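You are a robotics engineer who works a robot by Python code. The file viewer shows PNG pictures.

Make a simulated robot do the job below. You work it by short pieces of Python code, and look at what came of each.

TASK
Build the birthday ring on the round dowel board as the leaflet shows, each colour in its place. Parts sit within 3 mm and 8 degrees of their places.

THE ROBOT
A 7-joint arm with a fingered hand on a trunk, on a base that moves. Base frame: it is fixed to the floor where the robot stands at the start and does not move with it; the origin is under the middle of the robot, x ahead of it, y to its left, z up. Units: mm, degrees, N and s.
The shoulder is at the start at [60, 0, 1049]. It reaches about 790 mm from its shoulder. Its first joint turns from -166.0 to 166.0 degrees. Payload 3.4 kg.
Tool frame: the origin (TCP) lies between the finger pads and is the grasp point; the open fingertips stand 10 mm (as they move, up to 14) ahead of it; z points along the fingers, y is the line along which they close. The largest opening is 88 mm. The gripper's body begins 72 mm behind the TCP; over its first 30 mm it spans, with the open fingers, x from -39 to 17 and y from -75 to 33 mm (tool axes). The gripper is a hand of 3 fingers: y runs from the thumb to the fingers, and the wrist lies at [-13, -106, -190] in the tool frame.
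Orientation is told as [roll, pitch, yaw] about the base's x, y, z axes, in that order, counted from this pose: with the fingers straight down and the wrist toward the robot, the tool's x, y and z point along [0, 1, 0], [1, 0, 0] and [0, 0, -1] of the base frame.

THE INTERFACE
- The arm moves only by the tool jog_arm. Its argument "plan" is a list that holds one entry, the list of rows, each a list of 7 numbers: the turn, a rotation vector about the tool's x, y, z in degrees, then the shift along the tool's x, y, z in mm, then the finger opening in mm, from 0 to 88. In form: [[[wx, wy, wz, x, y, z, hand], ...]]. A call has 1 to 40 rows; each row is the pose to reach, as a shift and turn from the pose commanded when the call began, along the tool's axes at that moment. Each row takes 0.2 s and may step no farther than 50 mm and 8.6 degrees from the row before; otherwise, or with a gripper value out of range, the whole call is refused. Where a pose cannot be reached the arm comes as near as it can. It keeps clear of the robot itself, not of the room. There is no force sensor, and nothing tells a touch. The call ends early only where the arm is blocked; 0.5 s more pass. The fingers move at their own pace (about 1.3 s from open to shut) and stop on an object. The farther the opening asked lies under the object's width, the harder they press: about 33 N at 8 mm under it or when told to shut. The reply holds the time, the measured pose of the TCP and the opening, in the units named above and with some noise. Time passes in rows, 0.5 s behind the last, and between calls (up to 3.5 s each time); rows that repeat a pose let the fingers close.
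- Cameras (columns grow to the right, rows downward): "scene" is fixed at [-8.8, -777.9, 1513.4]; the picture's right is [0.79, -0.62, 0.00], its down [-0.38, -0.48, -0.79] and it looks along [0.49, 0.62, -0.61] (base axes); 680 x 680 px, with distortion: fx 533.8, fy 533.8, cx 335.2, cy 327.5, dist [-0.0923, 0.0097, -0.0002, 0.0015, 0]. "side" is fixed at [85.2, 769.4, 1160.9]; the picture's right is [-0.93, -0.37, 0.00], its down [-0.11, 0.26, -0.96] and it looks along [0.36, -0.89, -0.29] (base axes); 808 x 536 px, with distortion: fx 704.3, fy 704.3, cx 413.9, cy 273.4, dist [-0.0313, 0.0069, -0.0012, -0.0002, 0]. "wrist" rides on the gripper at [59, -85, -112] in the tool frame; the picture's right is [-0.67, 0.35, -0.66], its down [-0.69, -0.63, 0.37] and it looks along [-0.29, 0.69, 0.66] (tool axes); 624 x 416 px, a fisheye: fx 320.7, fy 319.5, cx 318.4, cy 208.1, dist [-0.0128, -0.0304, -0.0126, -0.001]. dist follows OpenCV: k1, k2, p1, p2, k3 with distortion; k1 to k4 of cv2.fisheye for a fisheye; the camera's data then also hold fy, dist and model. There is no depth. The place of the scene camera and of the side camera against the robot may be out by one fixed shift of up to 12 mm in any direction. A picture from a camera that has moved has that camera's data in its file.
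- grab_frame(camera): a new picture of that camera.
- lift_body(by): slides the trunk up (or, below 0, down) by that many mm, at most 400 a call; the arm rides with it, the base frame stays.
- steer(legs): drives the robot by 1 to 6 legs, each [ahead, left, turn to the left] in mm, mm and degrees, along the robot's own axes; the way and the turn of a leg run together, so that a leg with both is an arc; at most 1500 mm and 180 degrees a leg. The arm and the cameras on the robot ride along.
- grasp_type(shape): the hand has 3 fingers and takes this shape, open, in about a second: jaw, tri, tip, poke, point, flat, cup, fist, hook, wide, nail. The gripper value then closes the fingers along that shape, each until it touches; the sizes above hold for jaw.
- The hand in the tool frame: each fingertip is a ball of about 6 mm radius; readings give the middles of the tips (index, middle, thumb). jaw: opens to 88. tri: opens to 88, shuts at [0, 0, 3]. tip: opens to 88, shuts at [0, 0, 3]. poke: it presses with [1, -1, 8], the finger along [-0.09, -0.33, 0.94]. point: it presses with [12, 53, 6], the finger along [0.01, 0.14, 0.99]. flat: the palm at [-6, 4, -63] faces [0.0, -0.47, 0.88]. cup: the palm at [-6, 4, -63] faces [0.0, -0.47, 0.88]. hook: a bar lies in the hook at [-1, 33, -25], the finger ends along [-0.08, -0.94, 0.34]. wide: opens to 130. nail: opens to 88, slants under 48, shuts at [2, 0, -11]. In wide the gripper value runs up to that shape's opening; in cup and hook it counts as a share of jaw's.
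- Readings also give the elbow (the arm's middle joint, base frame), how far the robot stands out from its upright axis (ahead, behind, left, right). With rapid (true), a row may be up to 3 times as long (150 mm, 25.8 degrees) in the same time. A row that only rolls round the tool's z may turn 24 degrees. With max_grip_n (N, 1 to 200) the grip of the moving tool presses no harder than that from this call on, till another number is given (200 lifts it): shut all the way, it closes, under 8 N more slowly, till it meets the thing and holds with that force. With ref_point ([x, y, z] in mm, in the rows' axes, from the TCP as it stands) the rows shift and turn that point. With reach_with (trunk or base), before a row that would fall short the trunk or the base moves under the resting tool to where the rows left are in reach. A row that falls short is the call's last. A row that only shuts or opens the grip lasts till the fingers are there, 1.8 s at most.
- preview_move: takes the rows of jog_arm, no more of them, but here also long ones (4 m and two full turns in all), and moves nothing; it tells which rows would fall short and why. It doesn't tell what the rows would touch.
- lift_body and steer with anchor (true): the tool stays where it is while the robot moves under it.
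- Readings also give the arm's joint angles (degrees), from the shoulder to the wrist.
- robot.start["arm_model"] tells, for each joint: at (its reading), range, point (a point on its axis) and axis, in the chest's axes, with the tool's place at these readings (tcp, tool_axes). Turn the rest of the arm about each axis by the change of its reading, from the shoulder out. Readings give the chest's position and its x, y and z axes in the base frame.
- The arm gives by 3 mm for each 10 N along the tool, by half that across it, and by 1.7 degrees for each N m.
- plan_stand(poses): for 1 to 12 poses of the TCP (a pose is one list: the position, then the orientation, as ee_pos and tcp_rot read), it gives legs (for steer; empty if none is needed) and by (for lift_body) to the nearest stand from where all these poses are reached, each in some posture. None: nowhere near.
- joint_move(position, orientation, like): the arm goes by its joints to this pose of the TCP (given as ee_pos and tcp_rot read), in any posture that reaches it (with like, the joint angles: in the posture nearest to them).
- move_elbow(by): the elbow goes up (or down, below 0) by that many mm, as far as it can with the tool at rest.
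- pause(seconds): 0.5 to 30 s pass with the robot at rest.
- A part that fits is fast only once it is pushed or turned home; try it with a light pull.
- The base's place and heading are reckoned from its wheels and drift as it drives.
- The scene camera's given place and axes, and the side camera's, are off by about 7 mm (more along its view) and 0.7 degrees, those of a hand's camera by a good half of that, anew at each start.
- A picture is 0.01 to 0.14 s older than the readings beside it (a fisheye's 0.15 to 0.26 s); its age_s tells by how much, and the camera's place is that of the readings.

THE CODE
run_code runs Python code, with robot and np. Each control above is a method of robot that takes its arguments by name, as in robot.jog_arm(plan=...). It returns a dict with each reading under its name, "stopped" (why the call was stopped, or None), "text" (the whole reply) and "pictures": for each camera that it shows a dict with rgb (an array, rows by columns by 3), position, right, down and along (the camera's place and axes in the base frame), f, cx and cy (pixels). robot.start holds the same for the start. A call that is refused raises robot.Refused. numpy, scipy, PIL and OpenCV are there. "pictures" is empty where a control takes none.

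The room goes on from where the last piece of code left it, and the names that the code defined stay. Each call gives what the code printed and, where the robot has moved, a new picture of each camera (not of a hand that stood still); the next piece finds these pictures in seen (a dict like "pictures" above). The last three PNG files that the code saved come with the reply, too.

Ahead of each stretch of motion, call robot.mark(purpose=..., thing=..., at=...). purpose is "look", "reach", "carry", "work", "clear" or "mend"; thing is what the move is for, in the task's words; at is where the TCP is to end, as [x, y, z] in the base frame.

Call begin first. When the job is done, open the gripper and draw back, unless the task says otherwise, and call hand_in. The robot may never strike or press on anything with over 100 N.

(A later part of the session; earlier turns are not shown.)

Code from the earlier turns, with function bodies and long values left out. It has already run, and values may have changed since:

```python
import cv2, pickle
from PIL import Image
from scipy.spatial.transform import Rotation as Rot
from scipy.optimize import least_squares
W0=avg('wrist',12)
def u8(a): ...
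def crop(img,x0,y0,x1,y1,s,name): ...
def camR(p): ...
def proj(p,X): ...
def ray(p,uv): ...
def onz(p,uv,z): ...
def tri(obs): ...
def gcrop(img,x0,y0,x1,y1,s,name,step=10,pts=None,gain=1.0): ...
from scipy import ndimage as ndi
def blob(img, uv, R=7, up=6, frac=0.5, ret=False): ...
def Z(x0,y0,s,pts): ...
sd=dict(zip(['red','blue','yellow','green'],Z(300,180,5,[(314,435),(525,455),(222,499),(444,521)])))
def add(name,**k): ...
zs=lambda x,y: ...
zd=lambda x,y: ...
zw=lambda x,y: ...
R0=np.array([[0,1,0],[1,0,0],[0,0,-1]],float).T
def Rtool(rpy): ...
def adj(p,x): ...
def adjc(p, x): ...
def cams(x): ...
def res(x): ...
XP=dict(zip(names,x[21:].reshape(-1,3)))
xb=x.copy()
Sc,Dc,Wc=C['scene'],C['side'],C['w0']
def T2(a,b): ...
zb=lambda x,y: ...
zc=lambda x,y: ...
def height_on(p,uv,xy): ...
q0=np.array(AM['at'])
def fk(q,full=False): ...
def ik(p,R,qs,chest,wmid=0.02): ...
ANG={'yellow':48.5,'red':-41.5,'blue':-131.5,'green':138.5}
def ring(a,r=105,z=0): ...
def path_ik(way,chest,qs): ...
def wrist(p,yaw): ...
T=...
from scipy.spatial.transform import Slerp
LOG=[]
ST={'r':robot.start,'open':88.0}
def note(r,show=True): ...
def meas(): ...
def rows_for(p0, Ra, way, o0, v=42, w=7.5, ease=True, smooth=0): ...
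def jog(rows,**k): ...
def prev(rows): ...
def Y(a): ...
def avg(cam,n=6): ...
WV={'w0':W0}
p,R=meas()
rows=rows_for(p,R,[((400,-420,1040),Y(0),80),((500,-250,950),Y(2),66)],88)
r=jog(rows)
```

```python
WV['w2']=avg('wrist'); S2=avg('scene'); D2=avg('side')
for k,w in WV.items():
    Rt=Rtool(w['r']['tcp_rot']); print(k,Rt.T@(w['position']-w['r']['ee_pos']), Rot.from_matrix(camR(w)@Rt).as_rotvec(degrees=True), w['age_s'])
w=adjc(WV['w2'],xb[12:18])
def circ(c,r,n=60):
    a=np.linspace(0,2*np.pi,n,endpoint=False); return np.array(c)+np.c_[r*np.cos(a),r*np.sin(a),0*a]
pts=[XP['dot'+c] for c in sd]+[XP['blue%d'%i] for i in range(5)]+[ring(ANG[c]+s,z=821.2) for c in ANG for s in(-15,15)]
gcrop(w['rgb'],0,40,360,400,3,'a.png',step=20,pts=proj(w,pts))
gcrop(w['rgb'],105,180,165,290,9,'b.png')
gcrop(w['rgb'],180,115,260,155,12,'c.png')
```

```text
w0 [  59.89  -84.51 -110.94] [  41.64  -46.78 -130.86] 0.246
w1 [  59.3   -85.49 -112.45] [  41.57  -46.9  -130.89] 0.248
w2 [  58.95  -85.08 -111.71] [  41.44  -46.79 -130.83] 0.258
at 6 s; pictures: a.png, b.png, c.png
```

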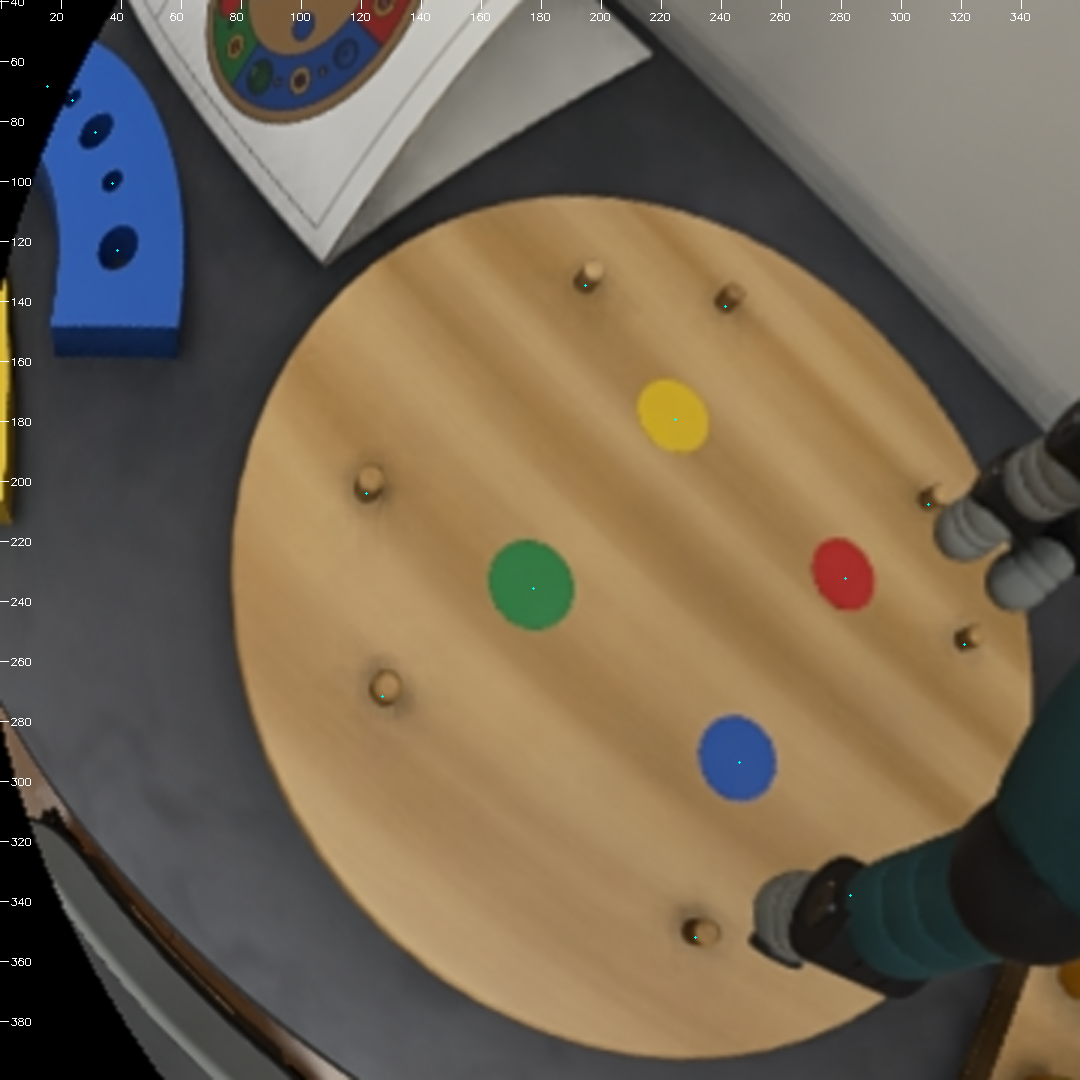

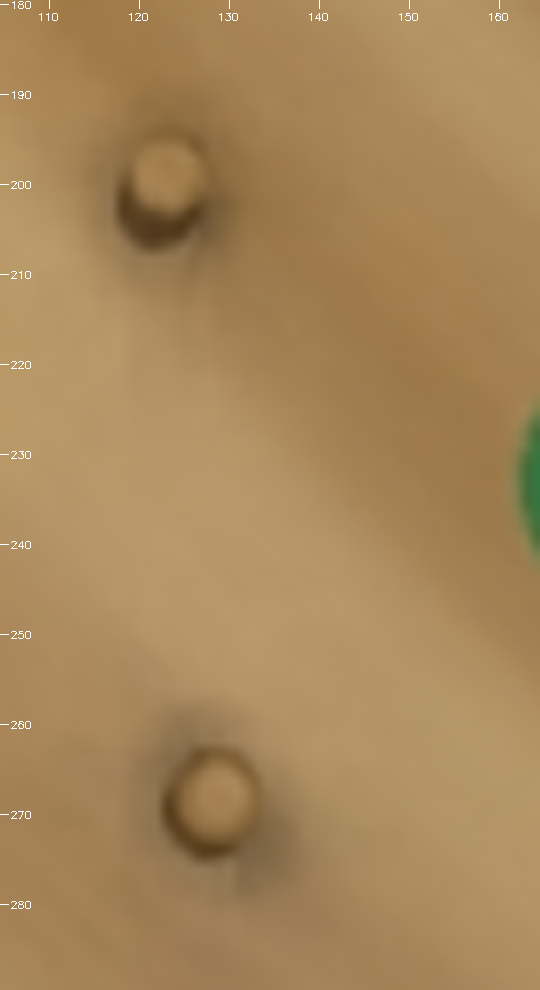

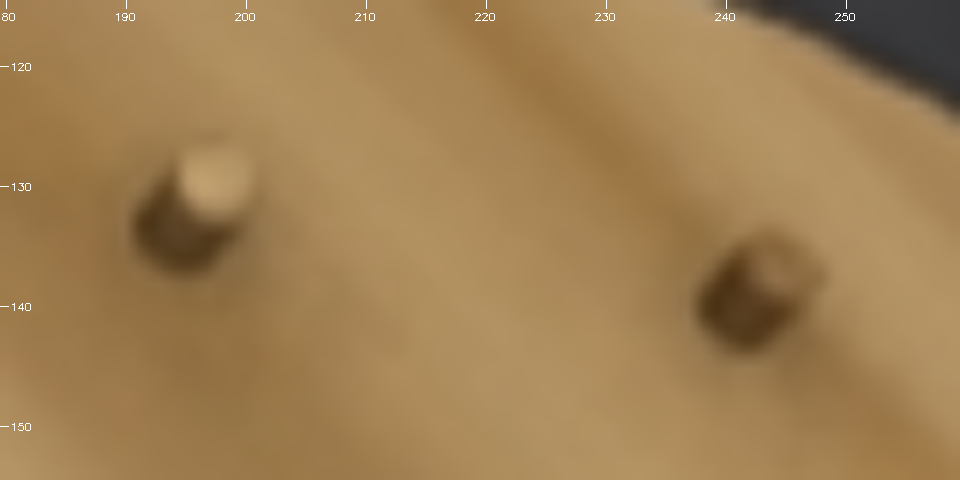

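```python
p,R=meas()
rows=rows_for(p,R,[((470,-80,900),Y(3),66),((426.5,21.7,850),Y(3.7),66)],66)
t=prev(rows); print(len(rows),t)
if 'every row is in reach' in t: r=jog(rows); print(r['text'])
```

```text
9 every row is in reach
fingertips at the last pose, as now bent (base frame): [[465.0, 30.0, 844.0], [466.0, 16.0, 845.0], [387.0, 20.0, 846.0]]
t 7.9 pos [426.6, 21.4, 847.5] rot [-0.1, -0.4, 3.6] open 64.8 q [-95.1, 27.7, -59.6, 136.2, 20.6, -0.7, 21.2] stop None
t: 7.9
ee_pos: [426.6, 21.4, 847.5]
tcp_rot: [-0.1, -0.4, 3.6]
opening: 64.8
shape: jaw
fingertips: [[4.9, 39.1, 4.0], [-8.3, 39.2, 3.5], [-0.9, -38.8, 1.8]]
joint angles: [-95.1, 27.7, -59.6, 136.2, 20.6, -0.7, 21.2]
elbow: [116.3, -33.1, 1271.0]
joints allow a turn about the tool's z of: [180.0, -10.0]
trunk travel left (down, up): [-522.0, 68.0]
robot x, y, heading: [39.5, -170.4, 0.7]
stands out: [449.0, 259.0, 271.0, 272.0]
chest position: [39.8, -170.2, 1050.1]
chest axes: [[1.0, 0.0082, 0.0006], [-0.0082, 1.0, -0.001], [-0.0006, 0.001, 1.0]]
at 8 s; pictures: scene, wrist, side
```

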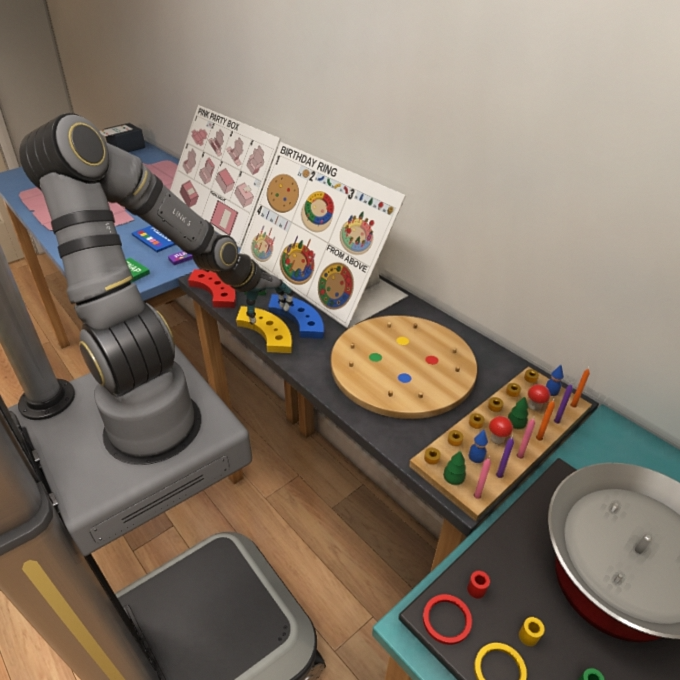

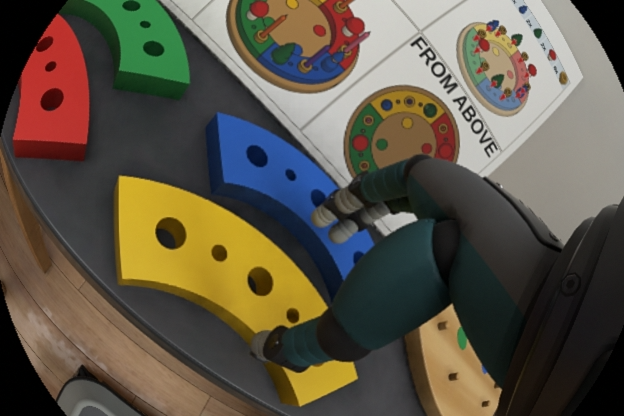

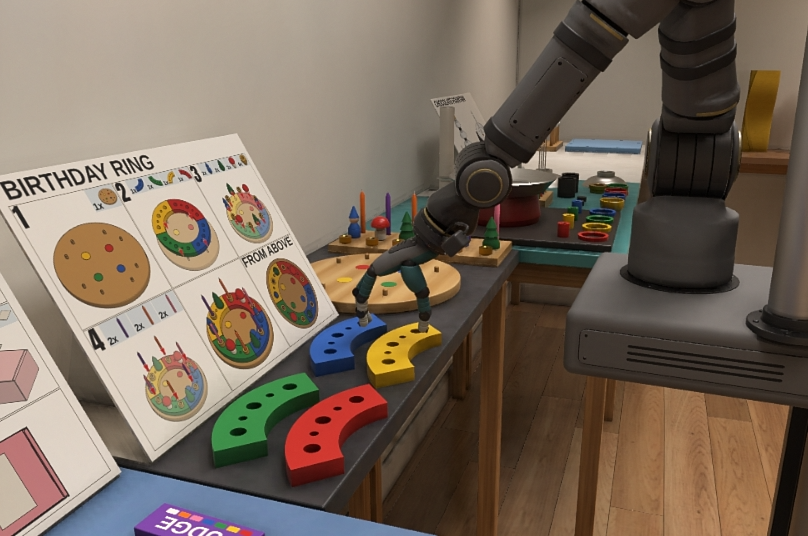

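```python
WV['w3']=avg('wrist'); S3=avg('scene'); D3=avg('side')
def samp(img,P):
    P=np.asarray(P,np.float32)
    return cv2.remap(img.astype(np.float32),P[...,0],P[...,1],cv2.INTER_CUBIC,borderMode=cv2.BORDER_REPLICATE)
def edges(img,P,N,rng,wv=None,pol=0):
    # strongest step along N at each P; wv: colour weights; pol: sign of the step along N
    ts=np.arange(-rng,rng+.01,.25); S=samp(img,P[:,None,:]+ts[None,:,None]*N[:,None,:])
    G=ndi.gaussian_filter1d(S,2.5,axis=1,order=1,mode='nearest')*4
    if wv is None: g=np.linalg.norm(G,axis=2)
    else:
        g=G@np.array(wv,float); g=g*pol if pol else np.abs(g)
    i=np.clip(g.argmax(1),1,len(ts)-2); k=np.arange(len(P))
    a,b,c=g[k,i-1],g[k,i],g[k,i+1]; den=a-2*b+c; off=np.where(den<-1e-9,.5*(a-c)/np.where(den<-1e-9,den,-1),0)
    t=ts[i]+np.clip(off,-1,1)*.25; ok=(i>1)&(i<len(ts)-2)
    ok&=(P[:,0]>2)&(P[:,1]>2)&(P[:,0]<img.shape[1]-3)&(P[:,1]<img.shape[0]-3)
    return P+t[:,None]*N,np.where(ok,b,0)
def fitcirc(p,c,r,wv=(1,1,1),pol=1,rng=3,n=48,fixr=False,arc=None,it=2,minq=0.35):
    # a level circle near c: returns centre on that level, radius, rms, share of inliers
    c=np.array(c,float); a=np.linspace(0,2*np.pi,n,endpoint=False) if arc is None else np.radians(np.linspace(*arc,n))
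    U=np.c_[np.cos(a),np.sin(a),0*a]; Tn=np.c_[-np.sin(a),np.cos(a),0*a]
    for k in range(it):
        P=proj(p,c+r*U); Tt=proj(p,c+r*U+.05*Tn)-P; N=np.c_[Tt[:,1],-Tt[:,0]]; N/=np.linalg.norm(N,axis=1)[:,None]
        N*=np.sign(((proj(p,c+(r+.05)*U)-P)*N).sum(1))[:,None]
        E,q=edges(p['rgb'],P,N,rng if k==0 else min(rng,2),wv,pol)
        ok=q>max(minq*np.percentile(q,80),1.5)
        if ok.sum()<8: return None
        X=onz(p,E[ok],c[2])
        f=lambda x:np.hypot(X[:,0]-x[0],X[:,1]-x[1])-(r if fixr else x[2])
        s=least_squares(f,[c[0],c[1],r],loss='cauchy',f_scale=.2)
        c[:2]=s.x[:2]; r=r if fixr else s.x[2]
    e=np.abs(s.fun)
    return c,r,float(np.sqrt(np.mean(e[e<.5]**2))) if (e<.5).any() else 9,float((e<.5).sum()/n)
HE=xb[12:18].copy()
FO={}
for k in ['w1','w2','w3']:
    w=adjc(WV[k],HE)
    for nm in XP:
        if nm[:3]=='dot': rr=12; wv=None
        elif nm[:-1] in ANG: rr=8 if int(nm[-1])%2==0 else 4; wv=(1,1,1)
        else: continue
        uv=proj(w,XP[nm])[0]
        if not(8<uv[0]<616 and 5<uv[1]<410): continue
        o=fitcirc(w,XP[nm],rr,wv=wv,rng=4 if k=='w3' else 2.5)
        if o and o[3]>.6: FO[k,nm]=proj(w,o[0])[0]; print(k,nm,o[0]-XP[nm],np.round(o[1:],2),FO[k,nm])
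w=adjc(WV['w3'],HE)
gcrop(w['rgb'],210,0,560,190,4,'a.png',step=0)
gcrop(w['rgb'],100,100,400,416,4,'b.png',step=20,pts=[v for k,v in FO.items() if k[0]=='w3'])
gcrop(D3['rgb'],340,120,540,350,5,'c.png',gain=1.4)
```

```text
w1 blue3 [ 1.95 -0.29  0.  ] [4.48 0.14 1.  ] [112.35   6.  ]
w1 blue4 [ 2.36 -0.49  0.  ] [7.47 0.17 1.  ] [114.29  12.53]
w1 yellow0 [ 1.95 -0.11  0.  ] [8.01 0.18 0.85] [68.34  6.56]
w1 yellow1 [ 1.55 -0.18  0.  ] [4.67 0.26 0.83] [74.85  8.43]
w1 yellow2 [ 2.05 -0.58  0.  ] [7.64 0.25 0.85] [80.29 12.25]
w1 yellow3 [ 1.83 -0.5   0.  ] [4.55 0.24 0.85] [83.49 17.88]
w1 yellow4 [ 1.82 -0.51  0.  ] [7.6  0.25 0.94] [84.36 24.99]
w1 dotred [ 2.05 -1.36  0.  ] [13.01  0.24  0.75] [217.41  61.24]
w1 dotblue [ 2.19 -1.02  0.  ] [12.47  0.22  1.  ] [194.94  74.78]
w1 dotyellow [ 2.58 -1.06  0.  ] [12.29  0.23  0.77] [193.03  38.56]
w1 dotgreen [ 2.29 -1.04  0.  ] [12.63  0.21  0.9 ] [168.92  50.41]
w2 blue1 [0.46 0.76 0.  ] [4.09 0.19 0.65] [23.9  72.27]
w2 blue2 [0.32 0.91 0.  ] [7.85 0.2  1.  ] [31.45 83.06]
w2 blue3 [0.35 1.08 0.  ] [4.28 0.12 1.  ] [36.89 99.79]
w2 blue4 [0.52 1.18 0.  ] [7.92 0.09 1.  ] [ 38.76 121.97]
w2 dotred [0.8  1.44 0.  ] [12.84  0.22  0.98] [280.77 230.89]
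w2 dotblue [0.65 1.14 0.  ] [12.82  0.16  1.  ] [245.57 292.29]
w2 dotyellow [0.68 1.21 0.  ] [12.67  0.16  0.98] [224.08 177.96]
w2 dotgreen [0.67 1.08 0.  ] [12.85  0.13  1.  ] [176.76 234.32]
w3 green2 [-4.29  5.27  0.  ] [7.88 0.08 0.75] [130.9    5.09]
w3 green4 [-4.33  5.85  0.  ] [7.88 0.08 1.  ] [153.19  48.  ]
w3 red2 [-3.54  5.24  0.  ] [7.84 0.15 0.83] [44.08 43.41]
w3 red4 [-3.44  5.88  0.  ] [7.96 0.06 1.  ] [51.39 98.69]
w3 blue0 [-4.45  6.99  0.  ] [7.86 0.1  1.  ] [256.84 155.58]
at 8 s; pictures: a.png, b.png, c.png
```

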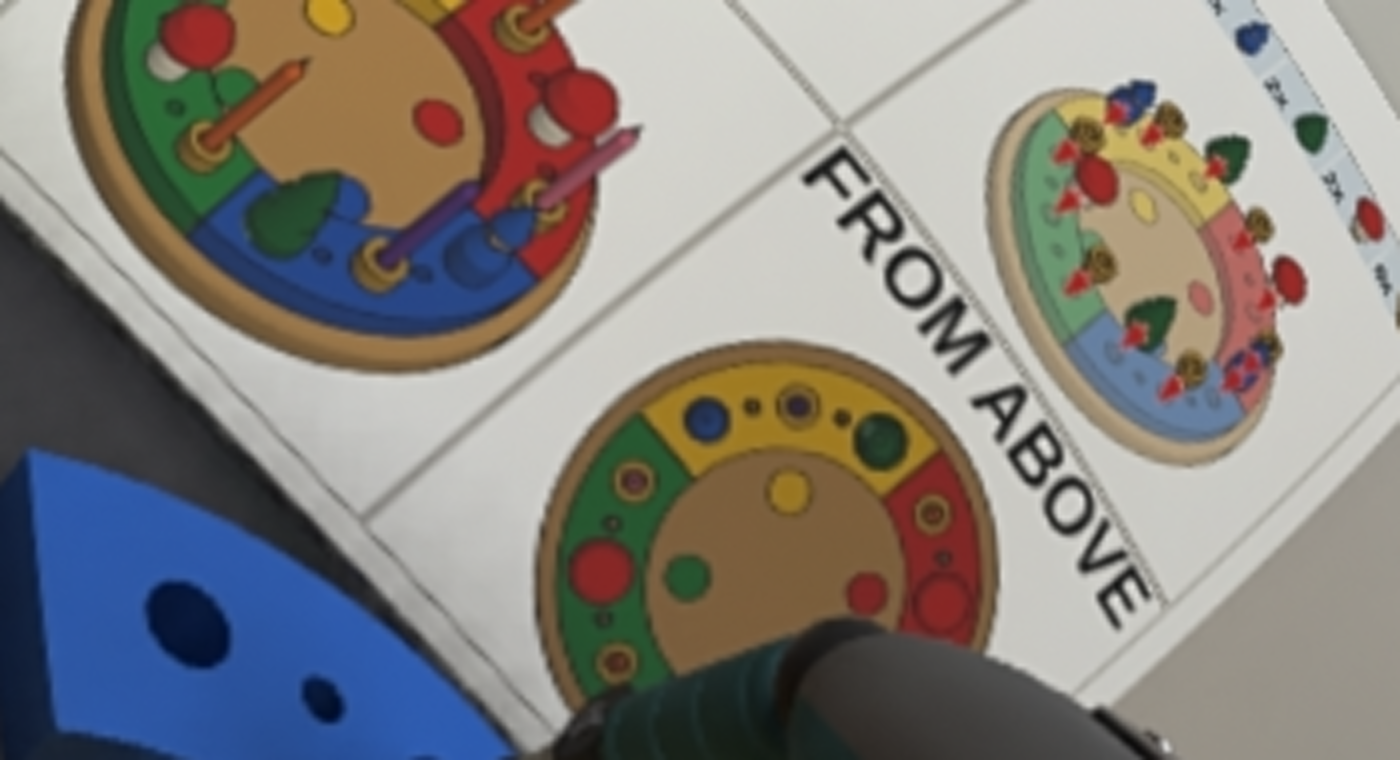

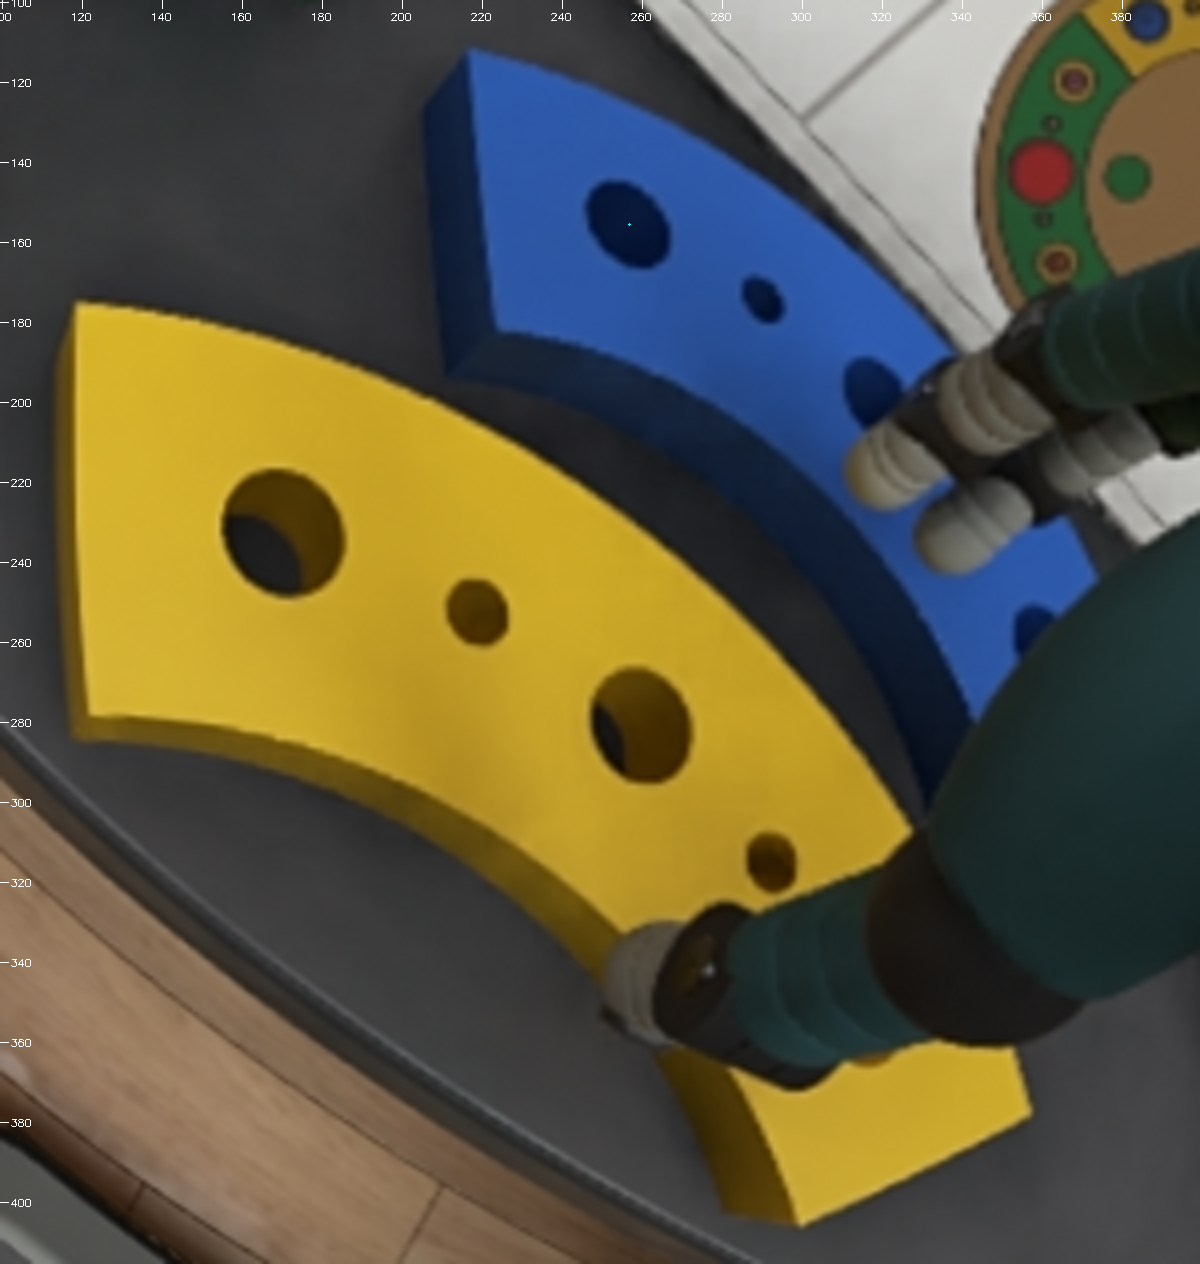

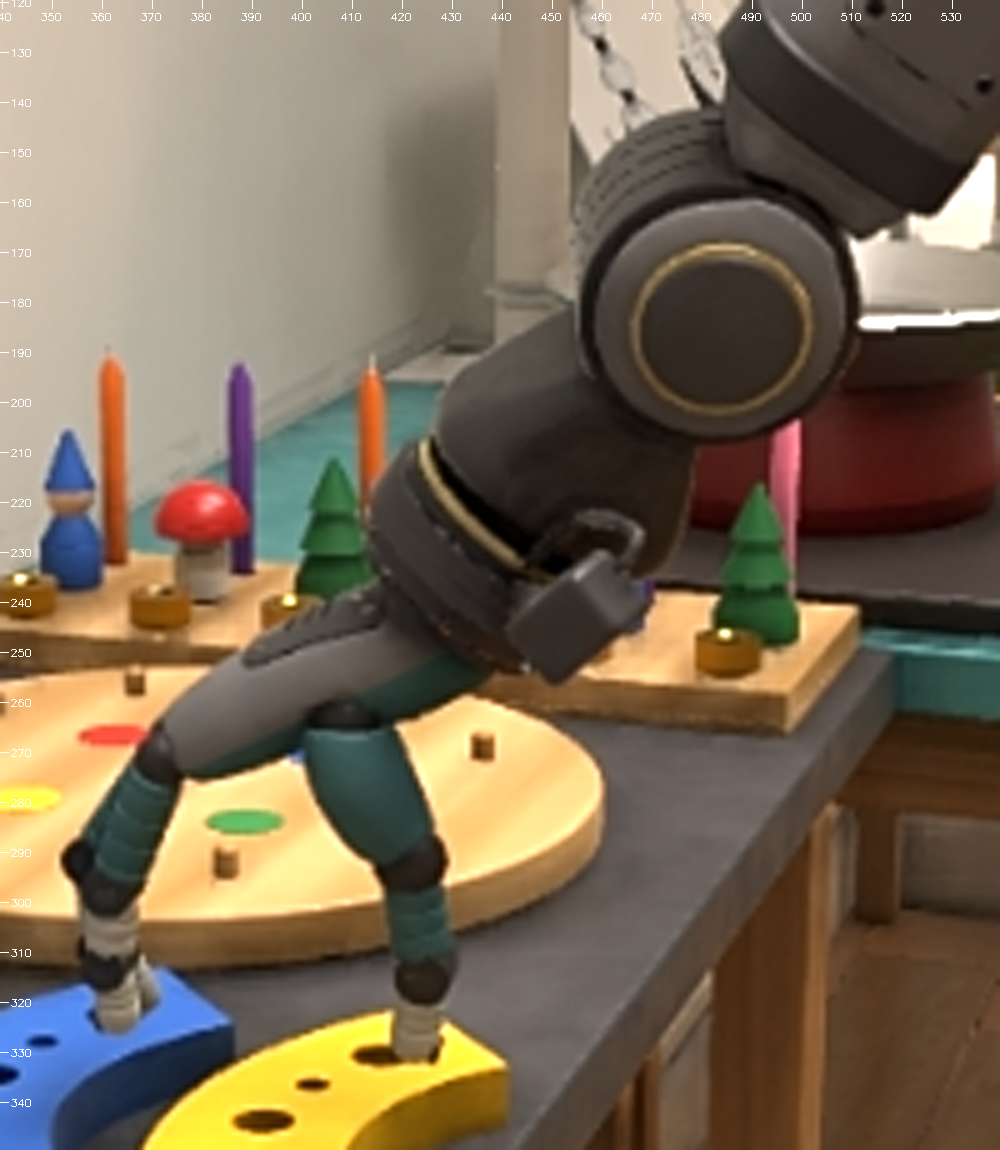

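```python
for k,w in WV.items():
    Rt=Rtool(w['r']['tcp_rot']); print(k,Rt.T@(w['position']-w['r']['ee_pos']), Rot.from_matrix(camR(w)@Rt).as_rotvec(degrees=True), w['age_s'])
def tipsW(r): return np.array(r['ee_pos'])+np.array(r['fingertips'])@Rtool(r['tcp_rot']).T
ims=[]
for S_,D_,w in [(S2,D2,WV['w2']),(S3,D3,WV['w3'])]:
    tp=tipsW(w['r']); row=[]
    for cam,im in[(Sc,S_),(Dc,D_)]:
        uv=proj(cam,tp); c=uv.mean(0).astype(int); print(uv.ravel())
        row.append(gcrop(im['rgb'],c[0]-40,c[1]-35,c[0]+50,c[1]+20,8,None,pts=uv,gain=1.3))
    ims.append(np.hstack(row))
Image.fromarray(np.vstack(ims)).save('a.png')
for k,w in WV.items():
    r=w['r']; p_,R_=fk(np.array(r['joint angles'])); A=np.array(r['chest axes']).T
    print(k,A@p_+r['chest position']-r['ee_pos'],Rot.from_matrix(A@R_@Rtool(r['tcp_rot']).T).as_rotvec(degrees=True))
```

```text
w0 [  59.89  -84.51 -110.94] [  41.64  -46.78 -130.86] 0.246
w1 [  59.3   -85.49 -112.45] [  41.57  -46.9  -130.89] 0.248
w2 [  58.95  -85.08 -111.71] [  41.44  -46.79 -130.83] 0.258
w3 [  61.68  -86.1  -112.81] [  41.62  -46.76 -130.81] 0.252
[399.19 313.99 404.62 317.24 368.67 331.97]
[394.09 200.09 397.04 198.31 441.33 201.  ]
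[282.09 305.04 285.85 307.58 253.21 320.2 ]
[361.79 323.39 365.67 319.52 421.61 327.53]
w0 [ 1.98  0.19 -2.21] [-0.15  0.12  0.05]
w1 [0.25 0.22 0.28] [-0.09 -0.01 -0.03]
w2 [1.41 0.43 0.02] [0.02 0.02 0.09]
w3 [0.83 0.85 1.89] [ 0.03  0.09 -0.03]
at 8 s; pictures: a.png
```

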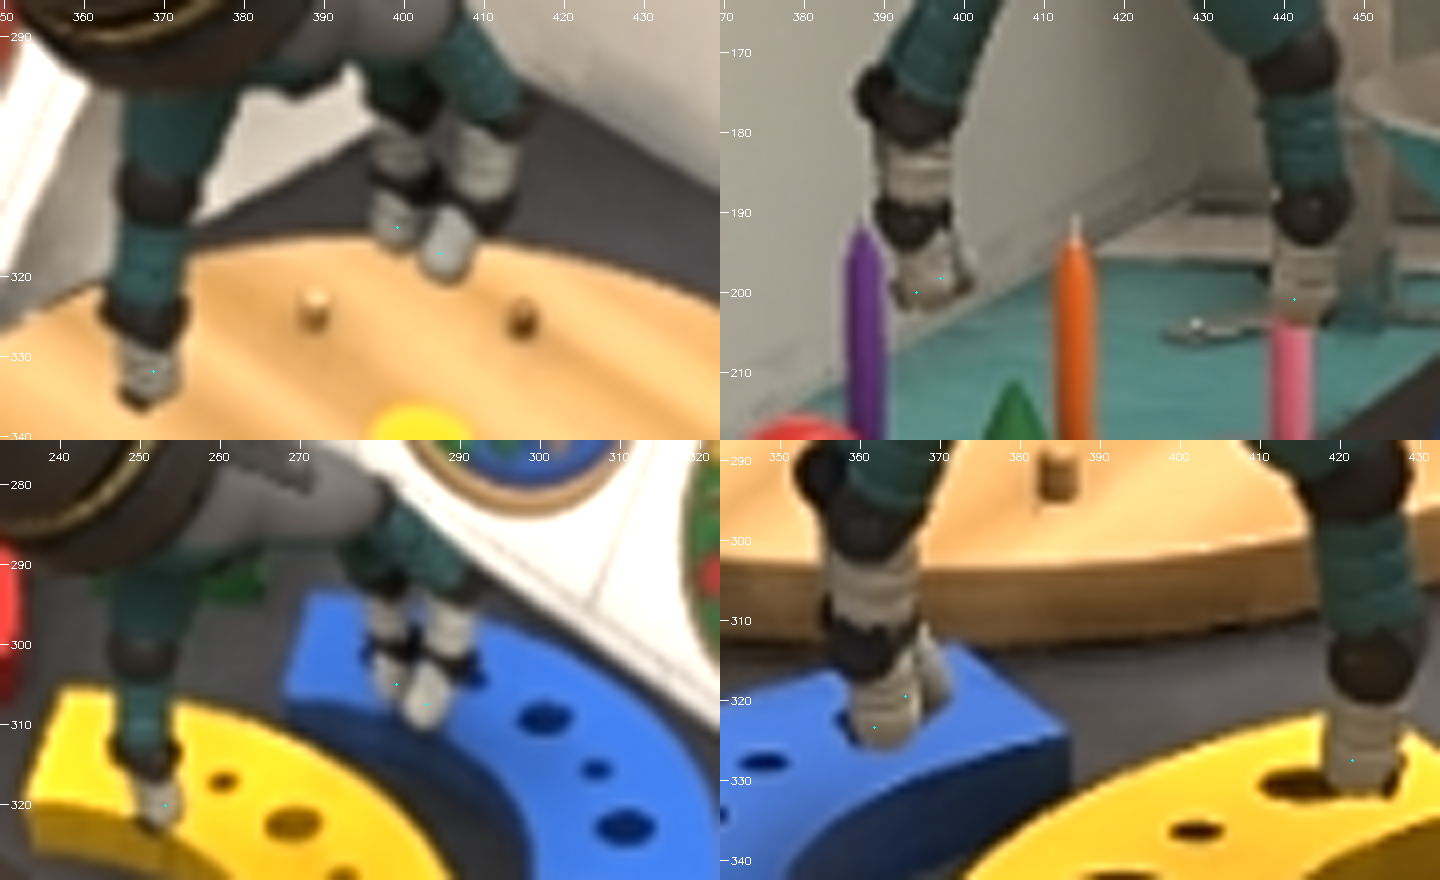

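```python
def chk(p,nms):
    w=adjc(p,HE); out=[]
    for nm in nms:
        o=fitcirc(w,XP[nm],8,rng=6,it=3); out.append(None if o is None else (np.round(o[0]-XP[nm],2)[:2],round(o[3],2),np.round(proj(w,o[0])[0],1)))
    print(p['position'],p['age_s'],out)
g=robot.grab_frame(camera='wrist'); print(g['taken']); chk(g['pictures']['wrist'],['green4','red4'])
chk(seen['wrist'],['green4','red4'])
r=note(robot.pause(seconds=0.5))
WV['w3b']=avg('wrist'); chk(WV['w3b'],['green4','red4'])
```

```text
[336.   77.7 959.6] 0.252 [(array([-4.33,  5.86]), 1.0, array([153.2,  48. ])), (array([-3.45,  5.88]), 1.0, array([51.4, 98.7]))]
[336.   77.7 959.6] 0.252 [(array([-4.33,  5.86]), 1.0, array([153.2,  48. ])), (array([-3.45,  5.88]), 1.0, array([51.4, 98.7]))]
t 8.4 pos [426.8, 21.1, 847.7] rot [-0.1, -0.4, 3.6] open 64.8 q [-94.9, 27.6, -59.5, 136.2, 20.5, -0.8, 21.1] stop None
[336.1  77.3 959.8] 0.261 [(array([-1.13,  2.72]), 1.0, array([158.9,  49.6])), (array([-1.16,  2.63]), 1.0, array([ 56.3, 100.3]))]
at 8 s; pictures: scene, wrist, side
```

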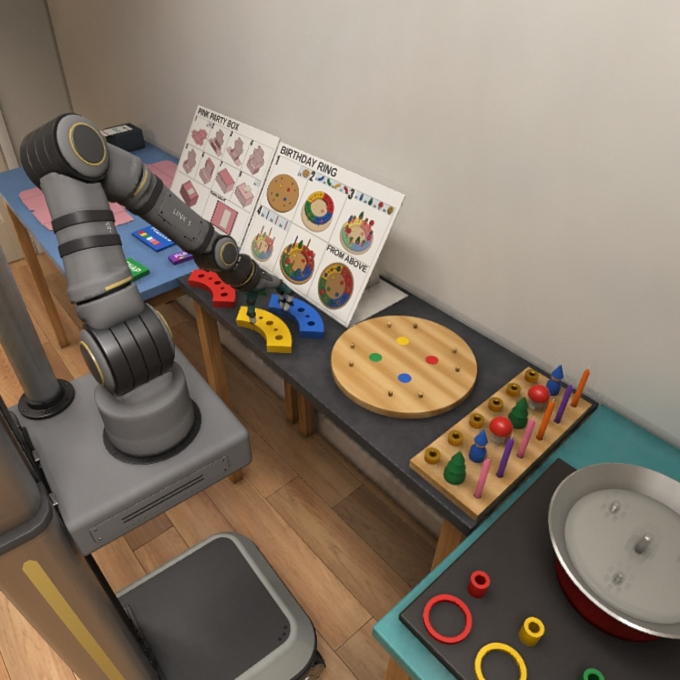

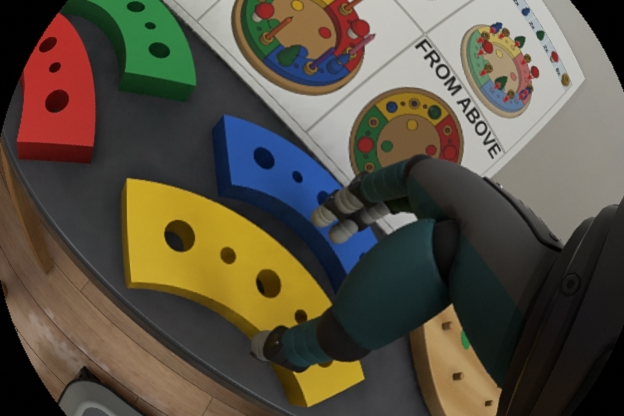

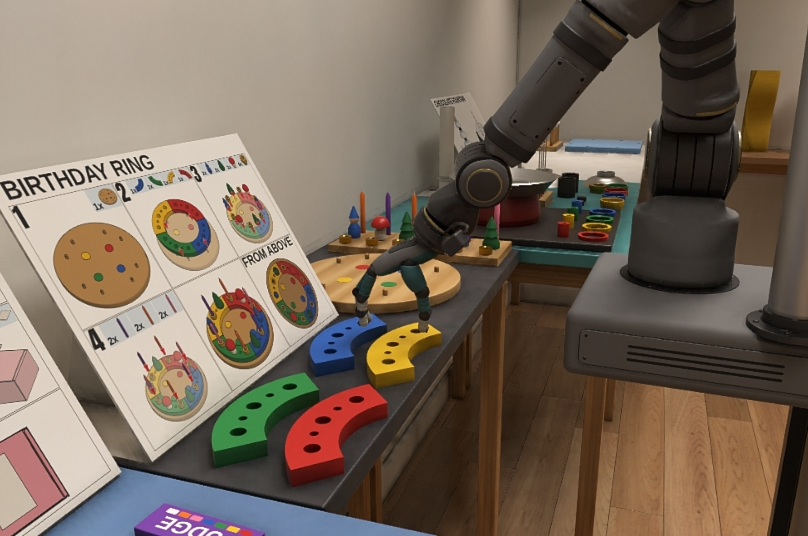

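```python
def Tm(R,p):
    T=np.eye(4); T[:3,:3]=R; T[:3,3]=p; return T
def Rz(a): return Rot.from_euler('z',a,degrees=True).as_matrix()
def ap(T,X): return np.atleast_2d(X)@T[:3,:3].T+T[:3,3]
def camT(p): return Tm(camR(p).T,p['position'])
def withT(p,T):
    q=dict(p); q['position']=T[:3,3].copy(); q['right'],q['down'],q['along']=T[:3,:3].T; return q
def pert(T,x,piv=None):
    piv=T[:3,3] if piv is None else np.array(piv); R=Rot.from_rotvec(x[3:6],degrees=True).as_matrix()
    return Tm(R@T[:3,:3],R@(T[:3,3]-piv)+piv+x[:3])
def pol3(r,a,z=0): a=np.radians(a); return np.c_[r*np.cos(a),r*np.sin(a),z+0*a]
# a curve: points X, unit vectors I toward the face whose colour is known, a tag
def c_circle(c,r,n,inward,tag,a0=0,a1=360):
    a=np.linspace(a0,a1,n,endpoint=(a1-a0)<360); U=pol3(1,a)
    return (np.array(c)+r*U,-U if inward else U,np.cross([0,0,1],U),tag)
def c_line(a,b,n,I,tag):
    a=np.array(a,float); b=np.array(b,float); t=np.linspace(.08,.92,n)[:,None]; d=(b-a)/np.linalg.norm(b-a)
    return (a+t*(b-a),np.tile(I,(n,1)),np.tile(d,(n,1)),tag)
G=dict(R=105,ri=80,ro=130,half=45,gap=0.0,rb=8,rs=4.2,rdot=55,dot=12.7,board=145,th=17.5)
def arc_model(g=G):  # origin: ring centre at the arc's top face; +x through the middle hole
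    cs=[c_circle(pol3(g['R'],np.array([a]))[0],g['rb'] if i%2==0 else g['rs'],32 if i%2==0 else 20,False,'h%d'%i) for i,a in enumerate([30,15,0,-15,-30])]
    cs+=[c_circle([0,0,0],g['ro'],70,True,'out',-43,43),c_circle([0,0,0],g['ri'],50,False,'in',-42,42)]
    for s in(1,-1):
        I=s*np.array([np.sin(np.radians(s*g['half'])),-np.cos(np.radians(g['half'])),0])
        cs.append(c_line(pol3(g['ri'],np.array([s*g['half']]))[0]+I*g['gap'],pol3(g['ro'],np.array([s*g['half']]))[0]+I*g['gap'],24,I,'end%+d'%s))
    return cs
def cat(cs): return np.vstack([c[0] for c in cs]),np.vstack([c[1] for c in cs]),np.vstack([c[2] for c in cs]),np.concatenate([[c[3]]*len(c[0]) for c in cs])
def iscol(c,name):
    c=np.asarray(c,float)+1; r,g,b=c[...,0],c[...,1],c[...,2]
    if name=='yellow': return (b<.42*g)&(g>.68*r)&(g<1.05*r)&(r>70)
    if name=='red': return (g<.42*r)&(b<.45*r)&(r>55)
    if name=='blue': return (r<.5*b)&(g<.75*b)&(b>55)
    if name=='green': return (r<.62*g)&(b<.7*g)&(g>45)
    if name=='wood': return (g>.68*r)&(g<.9*r)&(b>.35*r)&(b<.7*r)&(r>80)
    return np.ones(r.shape,bool)
def find(p,X,I,Tn,col,rng,wv=(1,1,1),pol=1,minq=4,off=2.0):
    # edge points for model samples; N points into the known face
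    P=proj(p,X); Tt=proj(p,X+.05*Tn)-P; N=np.c_[Tt[:,1],-Tt[:,0]]; N/=np.linalg.norm(N,axis=1)[:,None]+1e-12
    N*=np.sign(((proj(p,X+.05*I)-P)*N).sum(1))[:,None]
    E,q=edges(p['rgb'],P,N,rng,wv,pol)
    ok=(q>minq)&iscol(samp(p['rgb'],(E+off*N)[:,None,:])[:,0],col)
    ok&=((X-p['position'])@camR(p)[2]>0)
    if p['model']=='fisheye': ok&=np.hypot(E[:,0]-318,E[:,1]-208)<312
    return E,N,ok
WVEC={'yellow':(1,1,-.7),'red':(1.8,-.5,-.5),'blue':(-.5,0,1.8),'green':(-.5,2,-.5)}
def arc_edges(p,T,col,rng,cs=None):
    X,I,Tn,tag=cat(cs or arc_model()); E,N,ok=find(p,ap(T,X),I@T[:3,:3].T,Tn@T[:3,:3].T,col,rng,WVEC[col])
    return X[ok],E[ok],N[ok],tag[ok]
def fit_arc(p,T0,col,rngs=(7,3,2),prior=(20,20,20,10,10,10)):
    T=T0; piv=ap(T0,[105,0,0])[0]; x=np.zeros(6)
    for rng in rngs:
        X,E,N,tag=arc_edges(p,T,col,rng)
        f=lambda x:np.r_[((proj(p,ap(pert(T0,x,piv),X))-E)*N).sum(1)/.25,x/np.array(prior)]
        s=least_squares(f,x,loss='cauchy',f_scale=max(1,rng-2)); x=s.x; T=pert(T0,x,piv)
    e=s.fun[:-6]*.25
    return T,dict(n=len(e),inl=int((abs(e)<.6).sum()),rms=round(float(np.sqrt(np.mean(e[abs(e)<.6]**2))),2),bias={t:round(float(np.median(e[tag==t])),2) for t in np.unique(tag).tolist()})
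def desc(T):
    return 'mid',ap(T,[105,0,0])[0],'rpy',Rot.from_matrix(T[:3,:3]).as_euler('xyz',degrees=True)
TA={}
for c in ANG:
    H=np.array([XP[c+str(i)] for i in range(5)]); M=pol3(105,np.array([30,15,0,-15,-30.]))
    s=least_squares(lambda x:(M@Rz(x[2]).T+[x[0],x[1],0]-H)[:,:2].ravel(),[300,0,0]); TA[c]=Tm(Rz(s.x[2]),[s.x[0],s.x[1],819.2]); print(c,desc(TA[c]))
w=adjc(WV['w3b'],HE)
for c in ANG:
    T,info=fit_arc(w,TA[c],c); print(c,desc(T),info)
```

```text
yellow ('mid', array([426.54,  21.66, 819.2 ]), 'rpy', array([0.  , 0.  , 3.43]))
red ('mid', array([411.53, 228.48, 819.2 ]), 'rpy', array([0.  , 0.  , 3.45]))
blue ('mid', array([506.2 ,  20.03, 819.2 ]), 'rpy', array([0. , 0. , 3.4]))
green ('mid', array([493.58, 228.8 , 819.2 ]), 'rpy', array([0.  , 0.  , 3.47]))
yellow ('mid', array([425.91,  24.25, 818.79]), 'rpy', array([ 0.18, -0.33,  3.65])) {'n': 246, 'inl': 215, 'rms': 0.2, 'bias': {'end+1': -0.96, 'end-1': -0.03, 'h0': -0.14, 'h1': -0.45, 'h2': -0.09, 'h3': -0.31, 'h4': -0.42, 'in': 0.05, 'out': 0.01}}
red ('mid', array([410.86, 232.14, 817.98]), 'rpy', array([-0.5 , -0.01,  3.44])) {'n': 131, 'inl': 127, 'rms': 0.22, 'bias': {'end-1': -0.09, 'h2': 0.08, 'h3': -0.29, 'h4': -0.16, 'in': 0.2, 'out': 0.01}}
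blue ('mid', array([506.41,  22.43, 818.36]), 'rpy', array([-0.11, -0.34,  3.27])) {'n': 190, 'inl': 180, 'rms': 0.22, 'bias': {'end+1': -0.29, 'h0': 0.01, 'h1': -0.2, 'h2': -0.18, 'h3': -0.9, 'h4': 0.12, 'in': 0.09, 'out': 0.01}}
green ('mid', array([493.42, 232.51, 817.99]), 'rpy', array([-0.5 , -0.02,  3.35])) {'n': 172, 'inl': 172, 'rms': 0.16, 'bias': {'end-1': -0.13, 'h2': 0.02, 'h3': -0.18, 'h4': -0.02, 'in': 0.02, 'out': -0.01}}
at 8 s; pictures: none, as the robot has not moved
```

```python
keys=['ri','ro','half','gap','rb','rs']
w=adjc(WV['w3b'],HE); Tc0=camT(w)
dat={}
for c in ANG:
    T,_=fit_arc(w,TA[c],c); X,I,Tn,tag=cat(arc_model()); E,N,ok=find(w,ap(T,X),I@T[:3,:3].T,Tn@T[:3,:3].T,c,2,WVEC[c]); dat[c]=(E,N,ok)
def f(x):
    g=dict(G); g.update(dict(zip(keys,x[6:12]))); X=cat(arc_model(g))[0]; cam=withT(w,pert(Tc0,x[:6])); r=[]
    for i,c in enumerate(ANG):
        d=x[12+3*i:15+3*i]; T=pert(TA[c],np.r_[d[0],d[1],0,0,0,d[2]],ap(TA[c],[105,0,0])[0]); E,N,ok=dat[c]
        r.append(((proj(cam,ap(T,X[ok]))-E[ok])*N[ok]).sum(1)/.25); r.append(d/np.array([.15,.15,.1]))
    return np.concatenate(r+[[(x[8]-45)/1]])
s=least_squares(f,np.r_[np.zeros(6),[G[k] for k in keys],np.zeros(12)],loss='cauchy')
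print(s.x[:6],dict(zip(keys,np.round(s.x[6:12],2))),s.x[12:])
Tc=pert(Tc0,s.x[:6]); r=ST['r']; Tt=Tm(Rtool(r['tcp_rot']),r['ee_pos'])
Ttc=np.linalg.inv(Tt)@Tc; print(Ttc[:3,3],Rot.from_matrix(Ttc[:3,:3].T).as_rotvec(degrees=True))
# fingertips in the hand camera
RTC=(camR(adjc(W0,HE))@Rtool(robot.start['tcp_rot'])).T
def wcam(ttc,Rtc=None): return withT(W0,Tm(RTC if Rtc is None else Rtc,np.array(ttc,float)))
def ballpts(cam,c,r,n=24):
    d=np.array(c)-cam['position']; d/=np.linalg.norm(d); a=np.cross(d,[0,0,1.]); a/=np.linalg.norm(a); b=np.cross(d,a); t=np.linspace(0,6.283,n)
    return proj(cam,np.array(c)+r*(np.outer(np.cos(t),a)+np.outer(np.sin(t),b)))
cam=wcam([59.85,-81.2,-112.4]); ims=[]
for k in['w1','w2']:
    pts=np.vstack([ballpts(cam,t,6) for t in WV[k]['r']['fingertips']])
    ims.append(np.hstack([gcrop(WV[k]['rgb'],300,180,380,250,8,None,pts=pts,gain=1.5),gcrop(WV[k]['rgb'],230,320,310,390,8,None,pts=pts,gain=1.5)]))
Image.fromarray(np.vstack(ims)).save('a.png')
```

```text
[ 0.62 -3.02  0.36  0.14 -0.   -0.01] {'ri': np.float64(79.88), 'ro': np.float64(130.02), 'half': np.float64(44.72), 'gap': np.float64(0.0), 'rb': np.float64(8.04), 'rs': np.float64(4.43)} [-0.12 -0.05  0.03 -0.28  0.6  -0.01  0.11 -0.03 -0.03  0.09  0.68  0.02]
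[  58.5   -82.48 -114.58] [  41.73  -46.87 -130.69]
at 8 s; pictures: a.png
```

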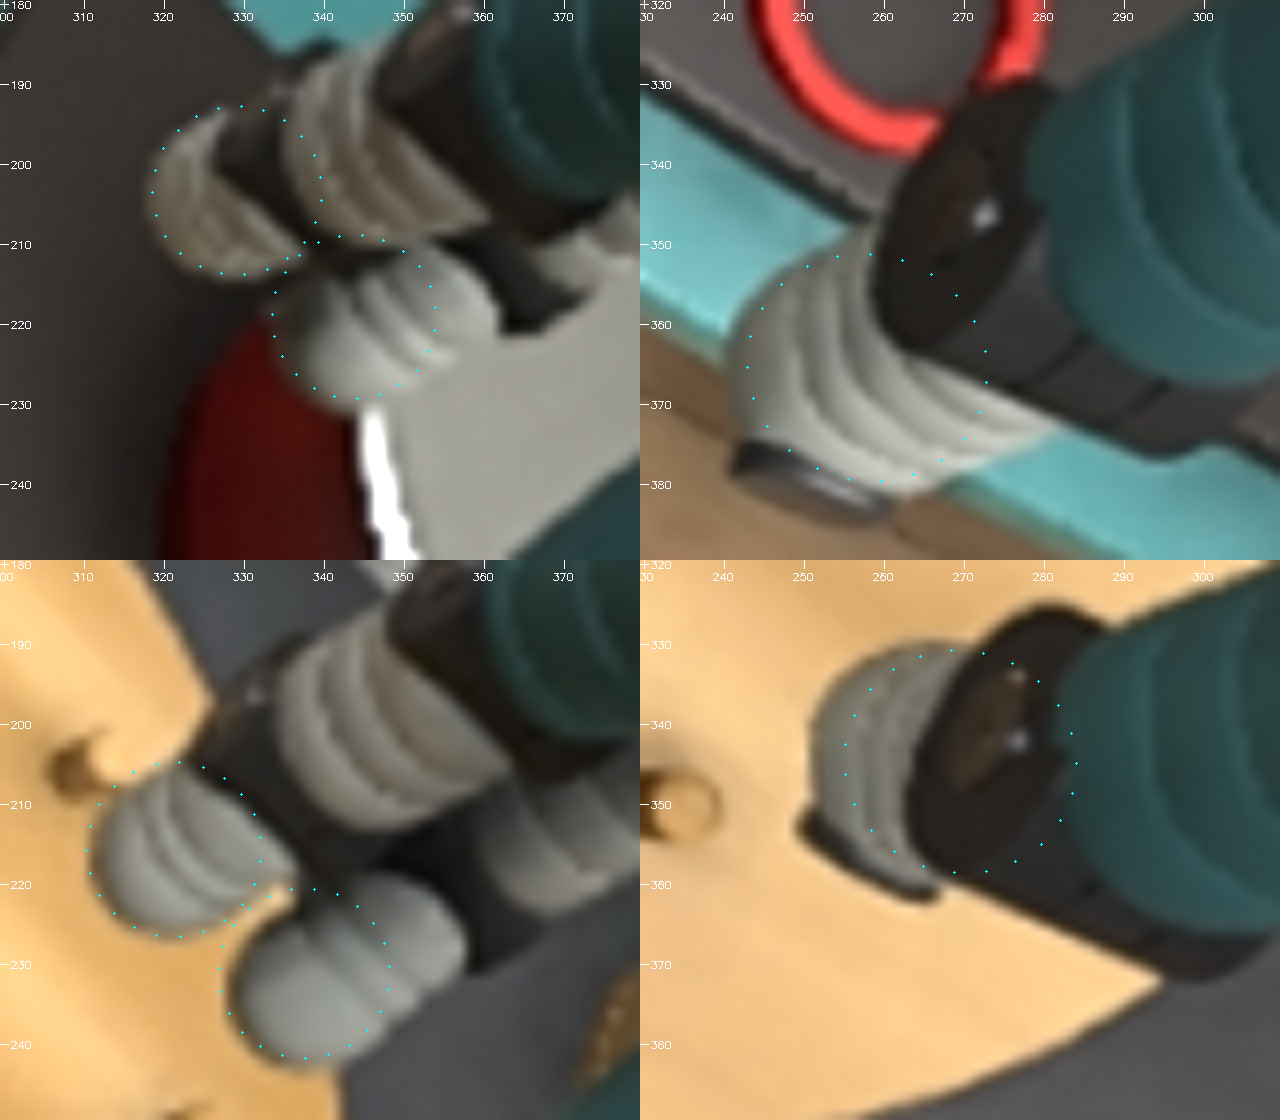

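```python
G.update(ri=80,ro=130,half=44.72,rb=8.03,rs=4.42)
TTC=Tm(RTC,[59.85,-81.2,-112.4])
def toolT(Tc): return Tc@np.linalg.inv(TTC)
def readT(r=None):
    r=r or ST['r']; return Tm(Rtool(r['tcp_rot']),r['ee_pos'])
def rpy(T): return Rot.from_matrix(T[:3,:3]@R0.T).as_euler('xyz',degrees=True)
def plan(T,way,**k): return rows_for(T[:3,3],T[:3,:3],way,ST['open'],**k)
def hold(rows,o,n=1): return rows+[rows[-1][:6]+[o]]*n
w=withT(WV['w3b'],readT()@TTC)
Ty,info=fit_arc(w,TA['yellow'],'yellow'); print(desc(Ty),info)
# the hand against the arc, with the arc set level at its model place
Tt=TA['yellow']@np.linalg.inv(Ty)@readT(); print(Tt[:3,3],rpy(Tt))
g=ap(TA['yellow'],[105,1.3,-4.7])[0]; print(g)
rows=plan(Tt,[(g+[0,0,20],Y(3.43),66),(g,Y(3.43),66)],v=14)
rows=hold(rows,40,1)
robot.mark(purpose='reach',thing='yellow arc',at=[float(v) for v in g])
r=jog(rows); print(r['fingertips'])
```

```text
('mid', array([427.57,  22.45, 817.24]), 'rpy', array([-0.1 , -0.24,  3.35])) {'n': 246, 'inl': 246, 'rms': 0.14, 'bias': {'end+1': -0.11, 'end-1': 0.05, 'h0': -0.08, 'h1': -0.07, 'h2': 0.01, 'h3': -0.05, 'h4': 0.06, 'in': 0.07, 'out': 0.03}}
[425.9   20.26 849.66] [-0.   -0.16  3.68]
[426.46  22.96 814.5 ]
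t 10.9 pos [427.4, 25.6, 811.3] rot [0.1, 0.0, 3.5] open 38.5 q [-82.1, 31.6, -45.5, 134.7, 20.3, -6.9, 23.0] stop None
[[3.8, 29.5, 3.7], [-10.2, 29.0, 2.3], [0.0, -27.3, 2.7]]
at 11 s; pictures: scene, wrist, side
```

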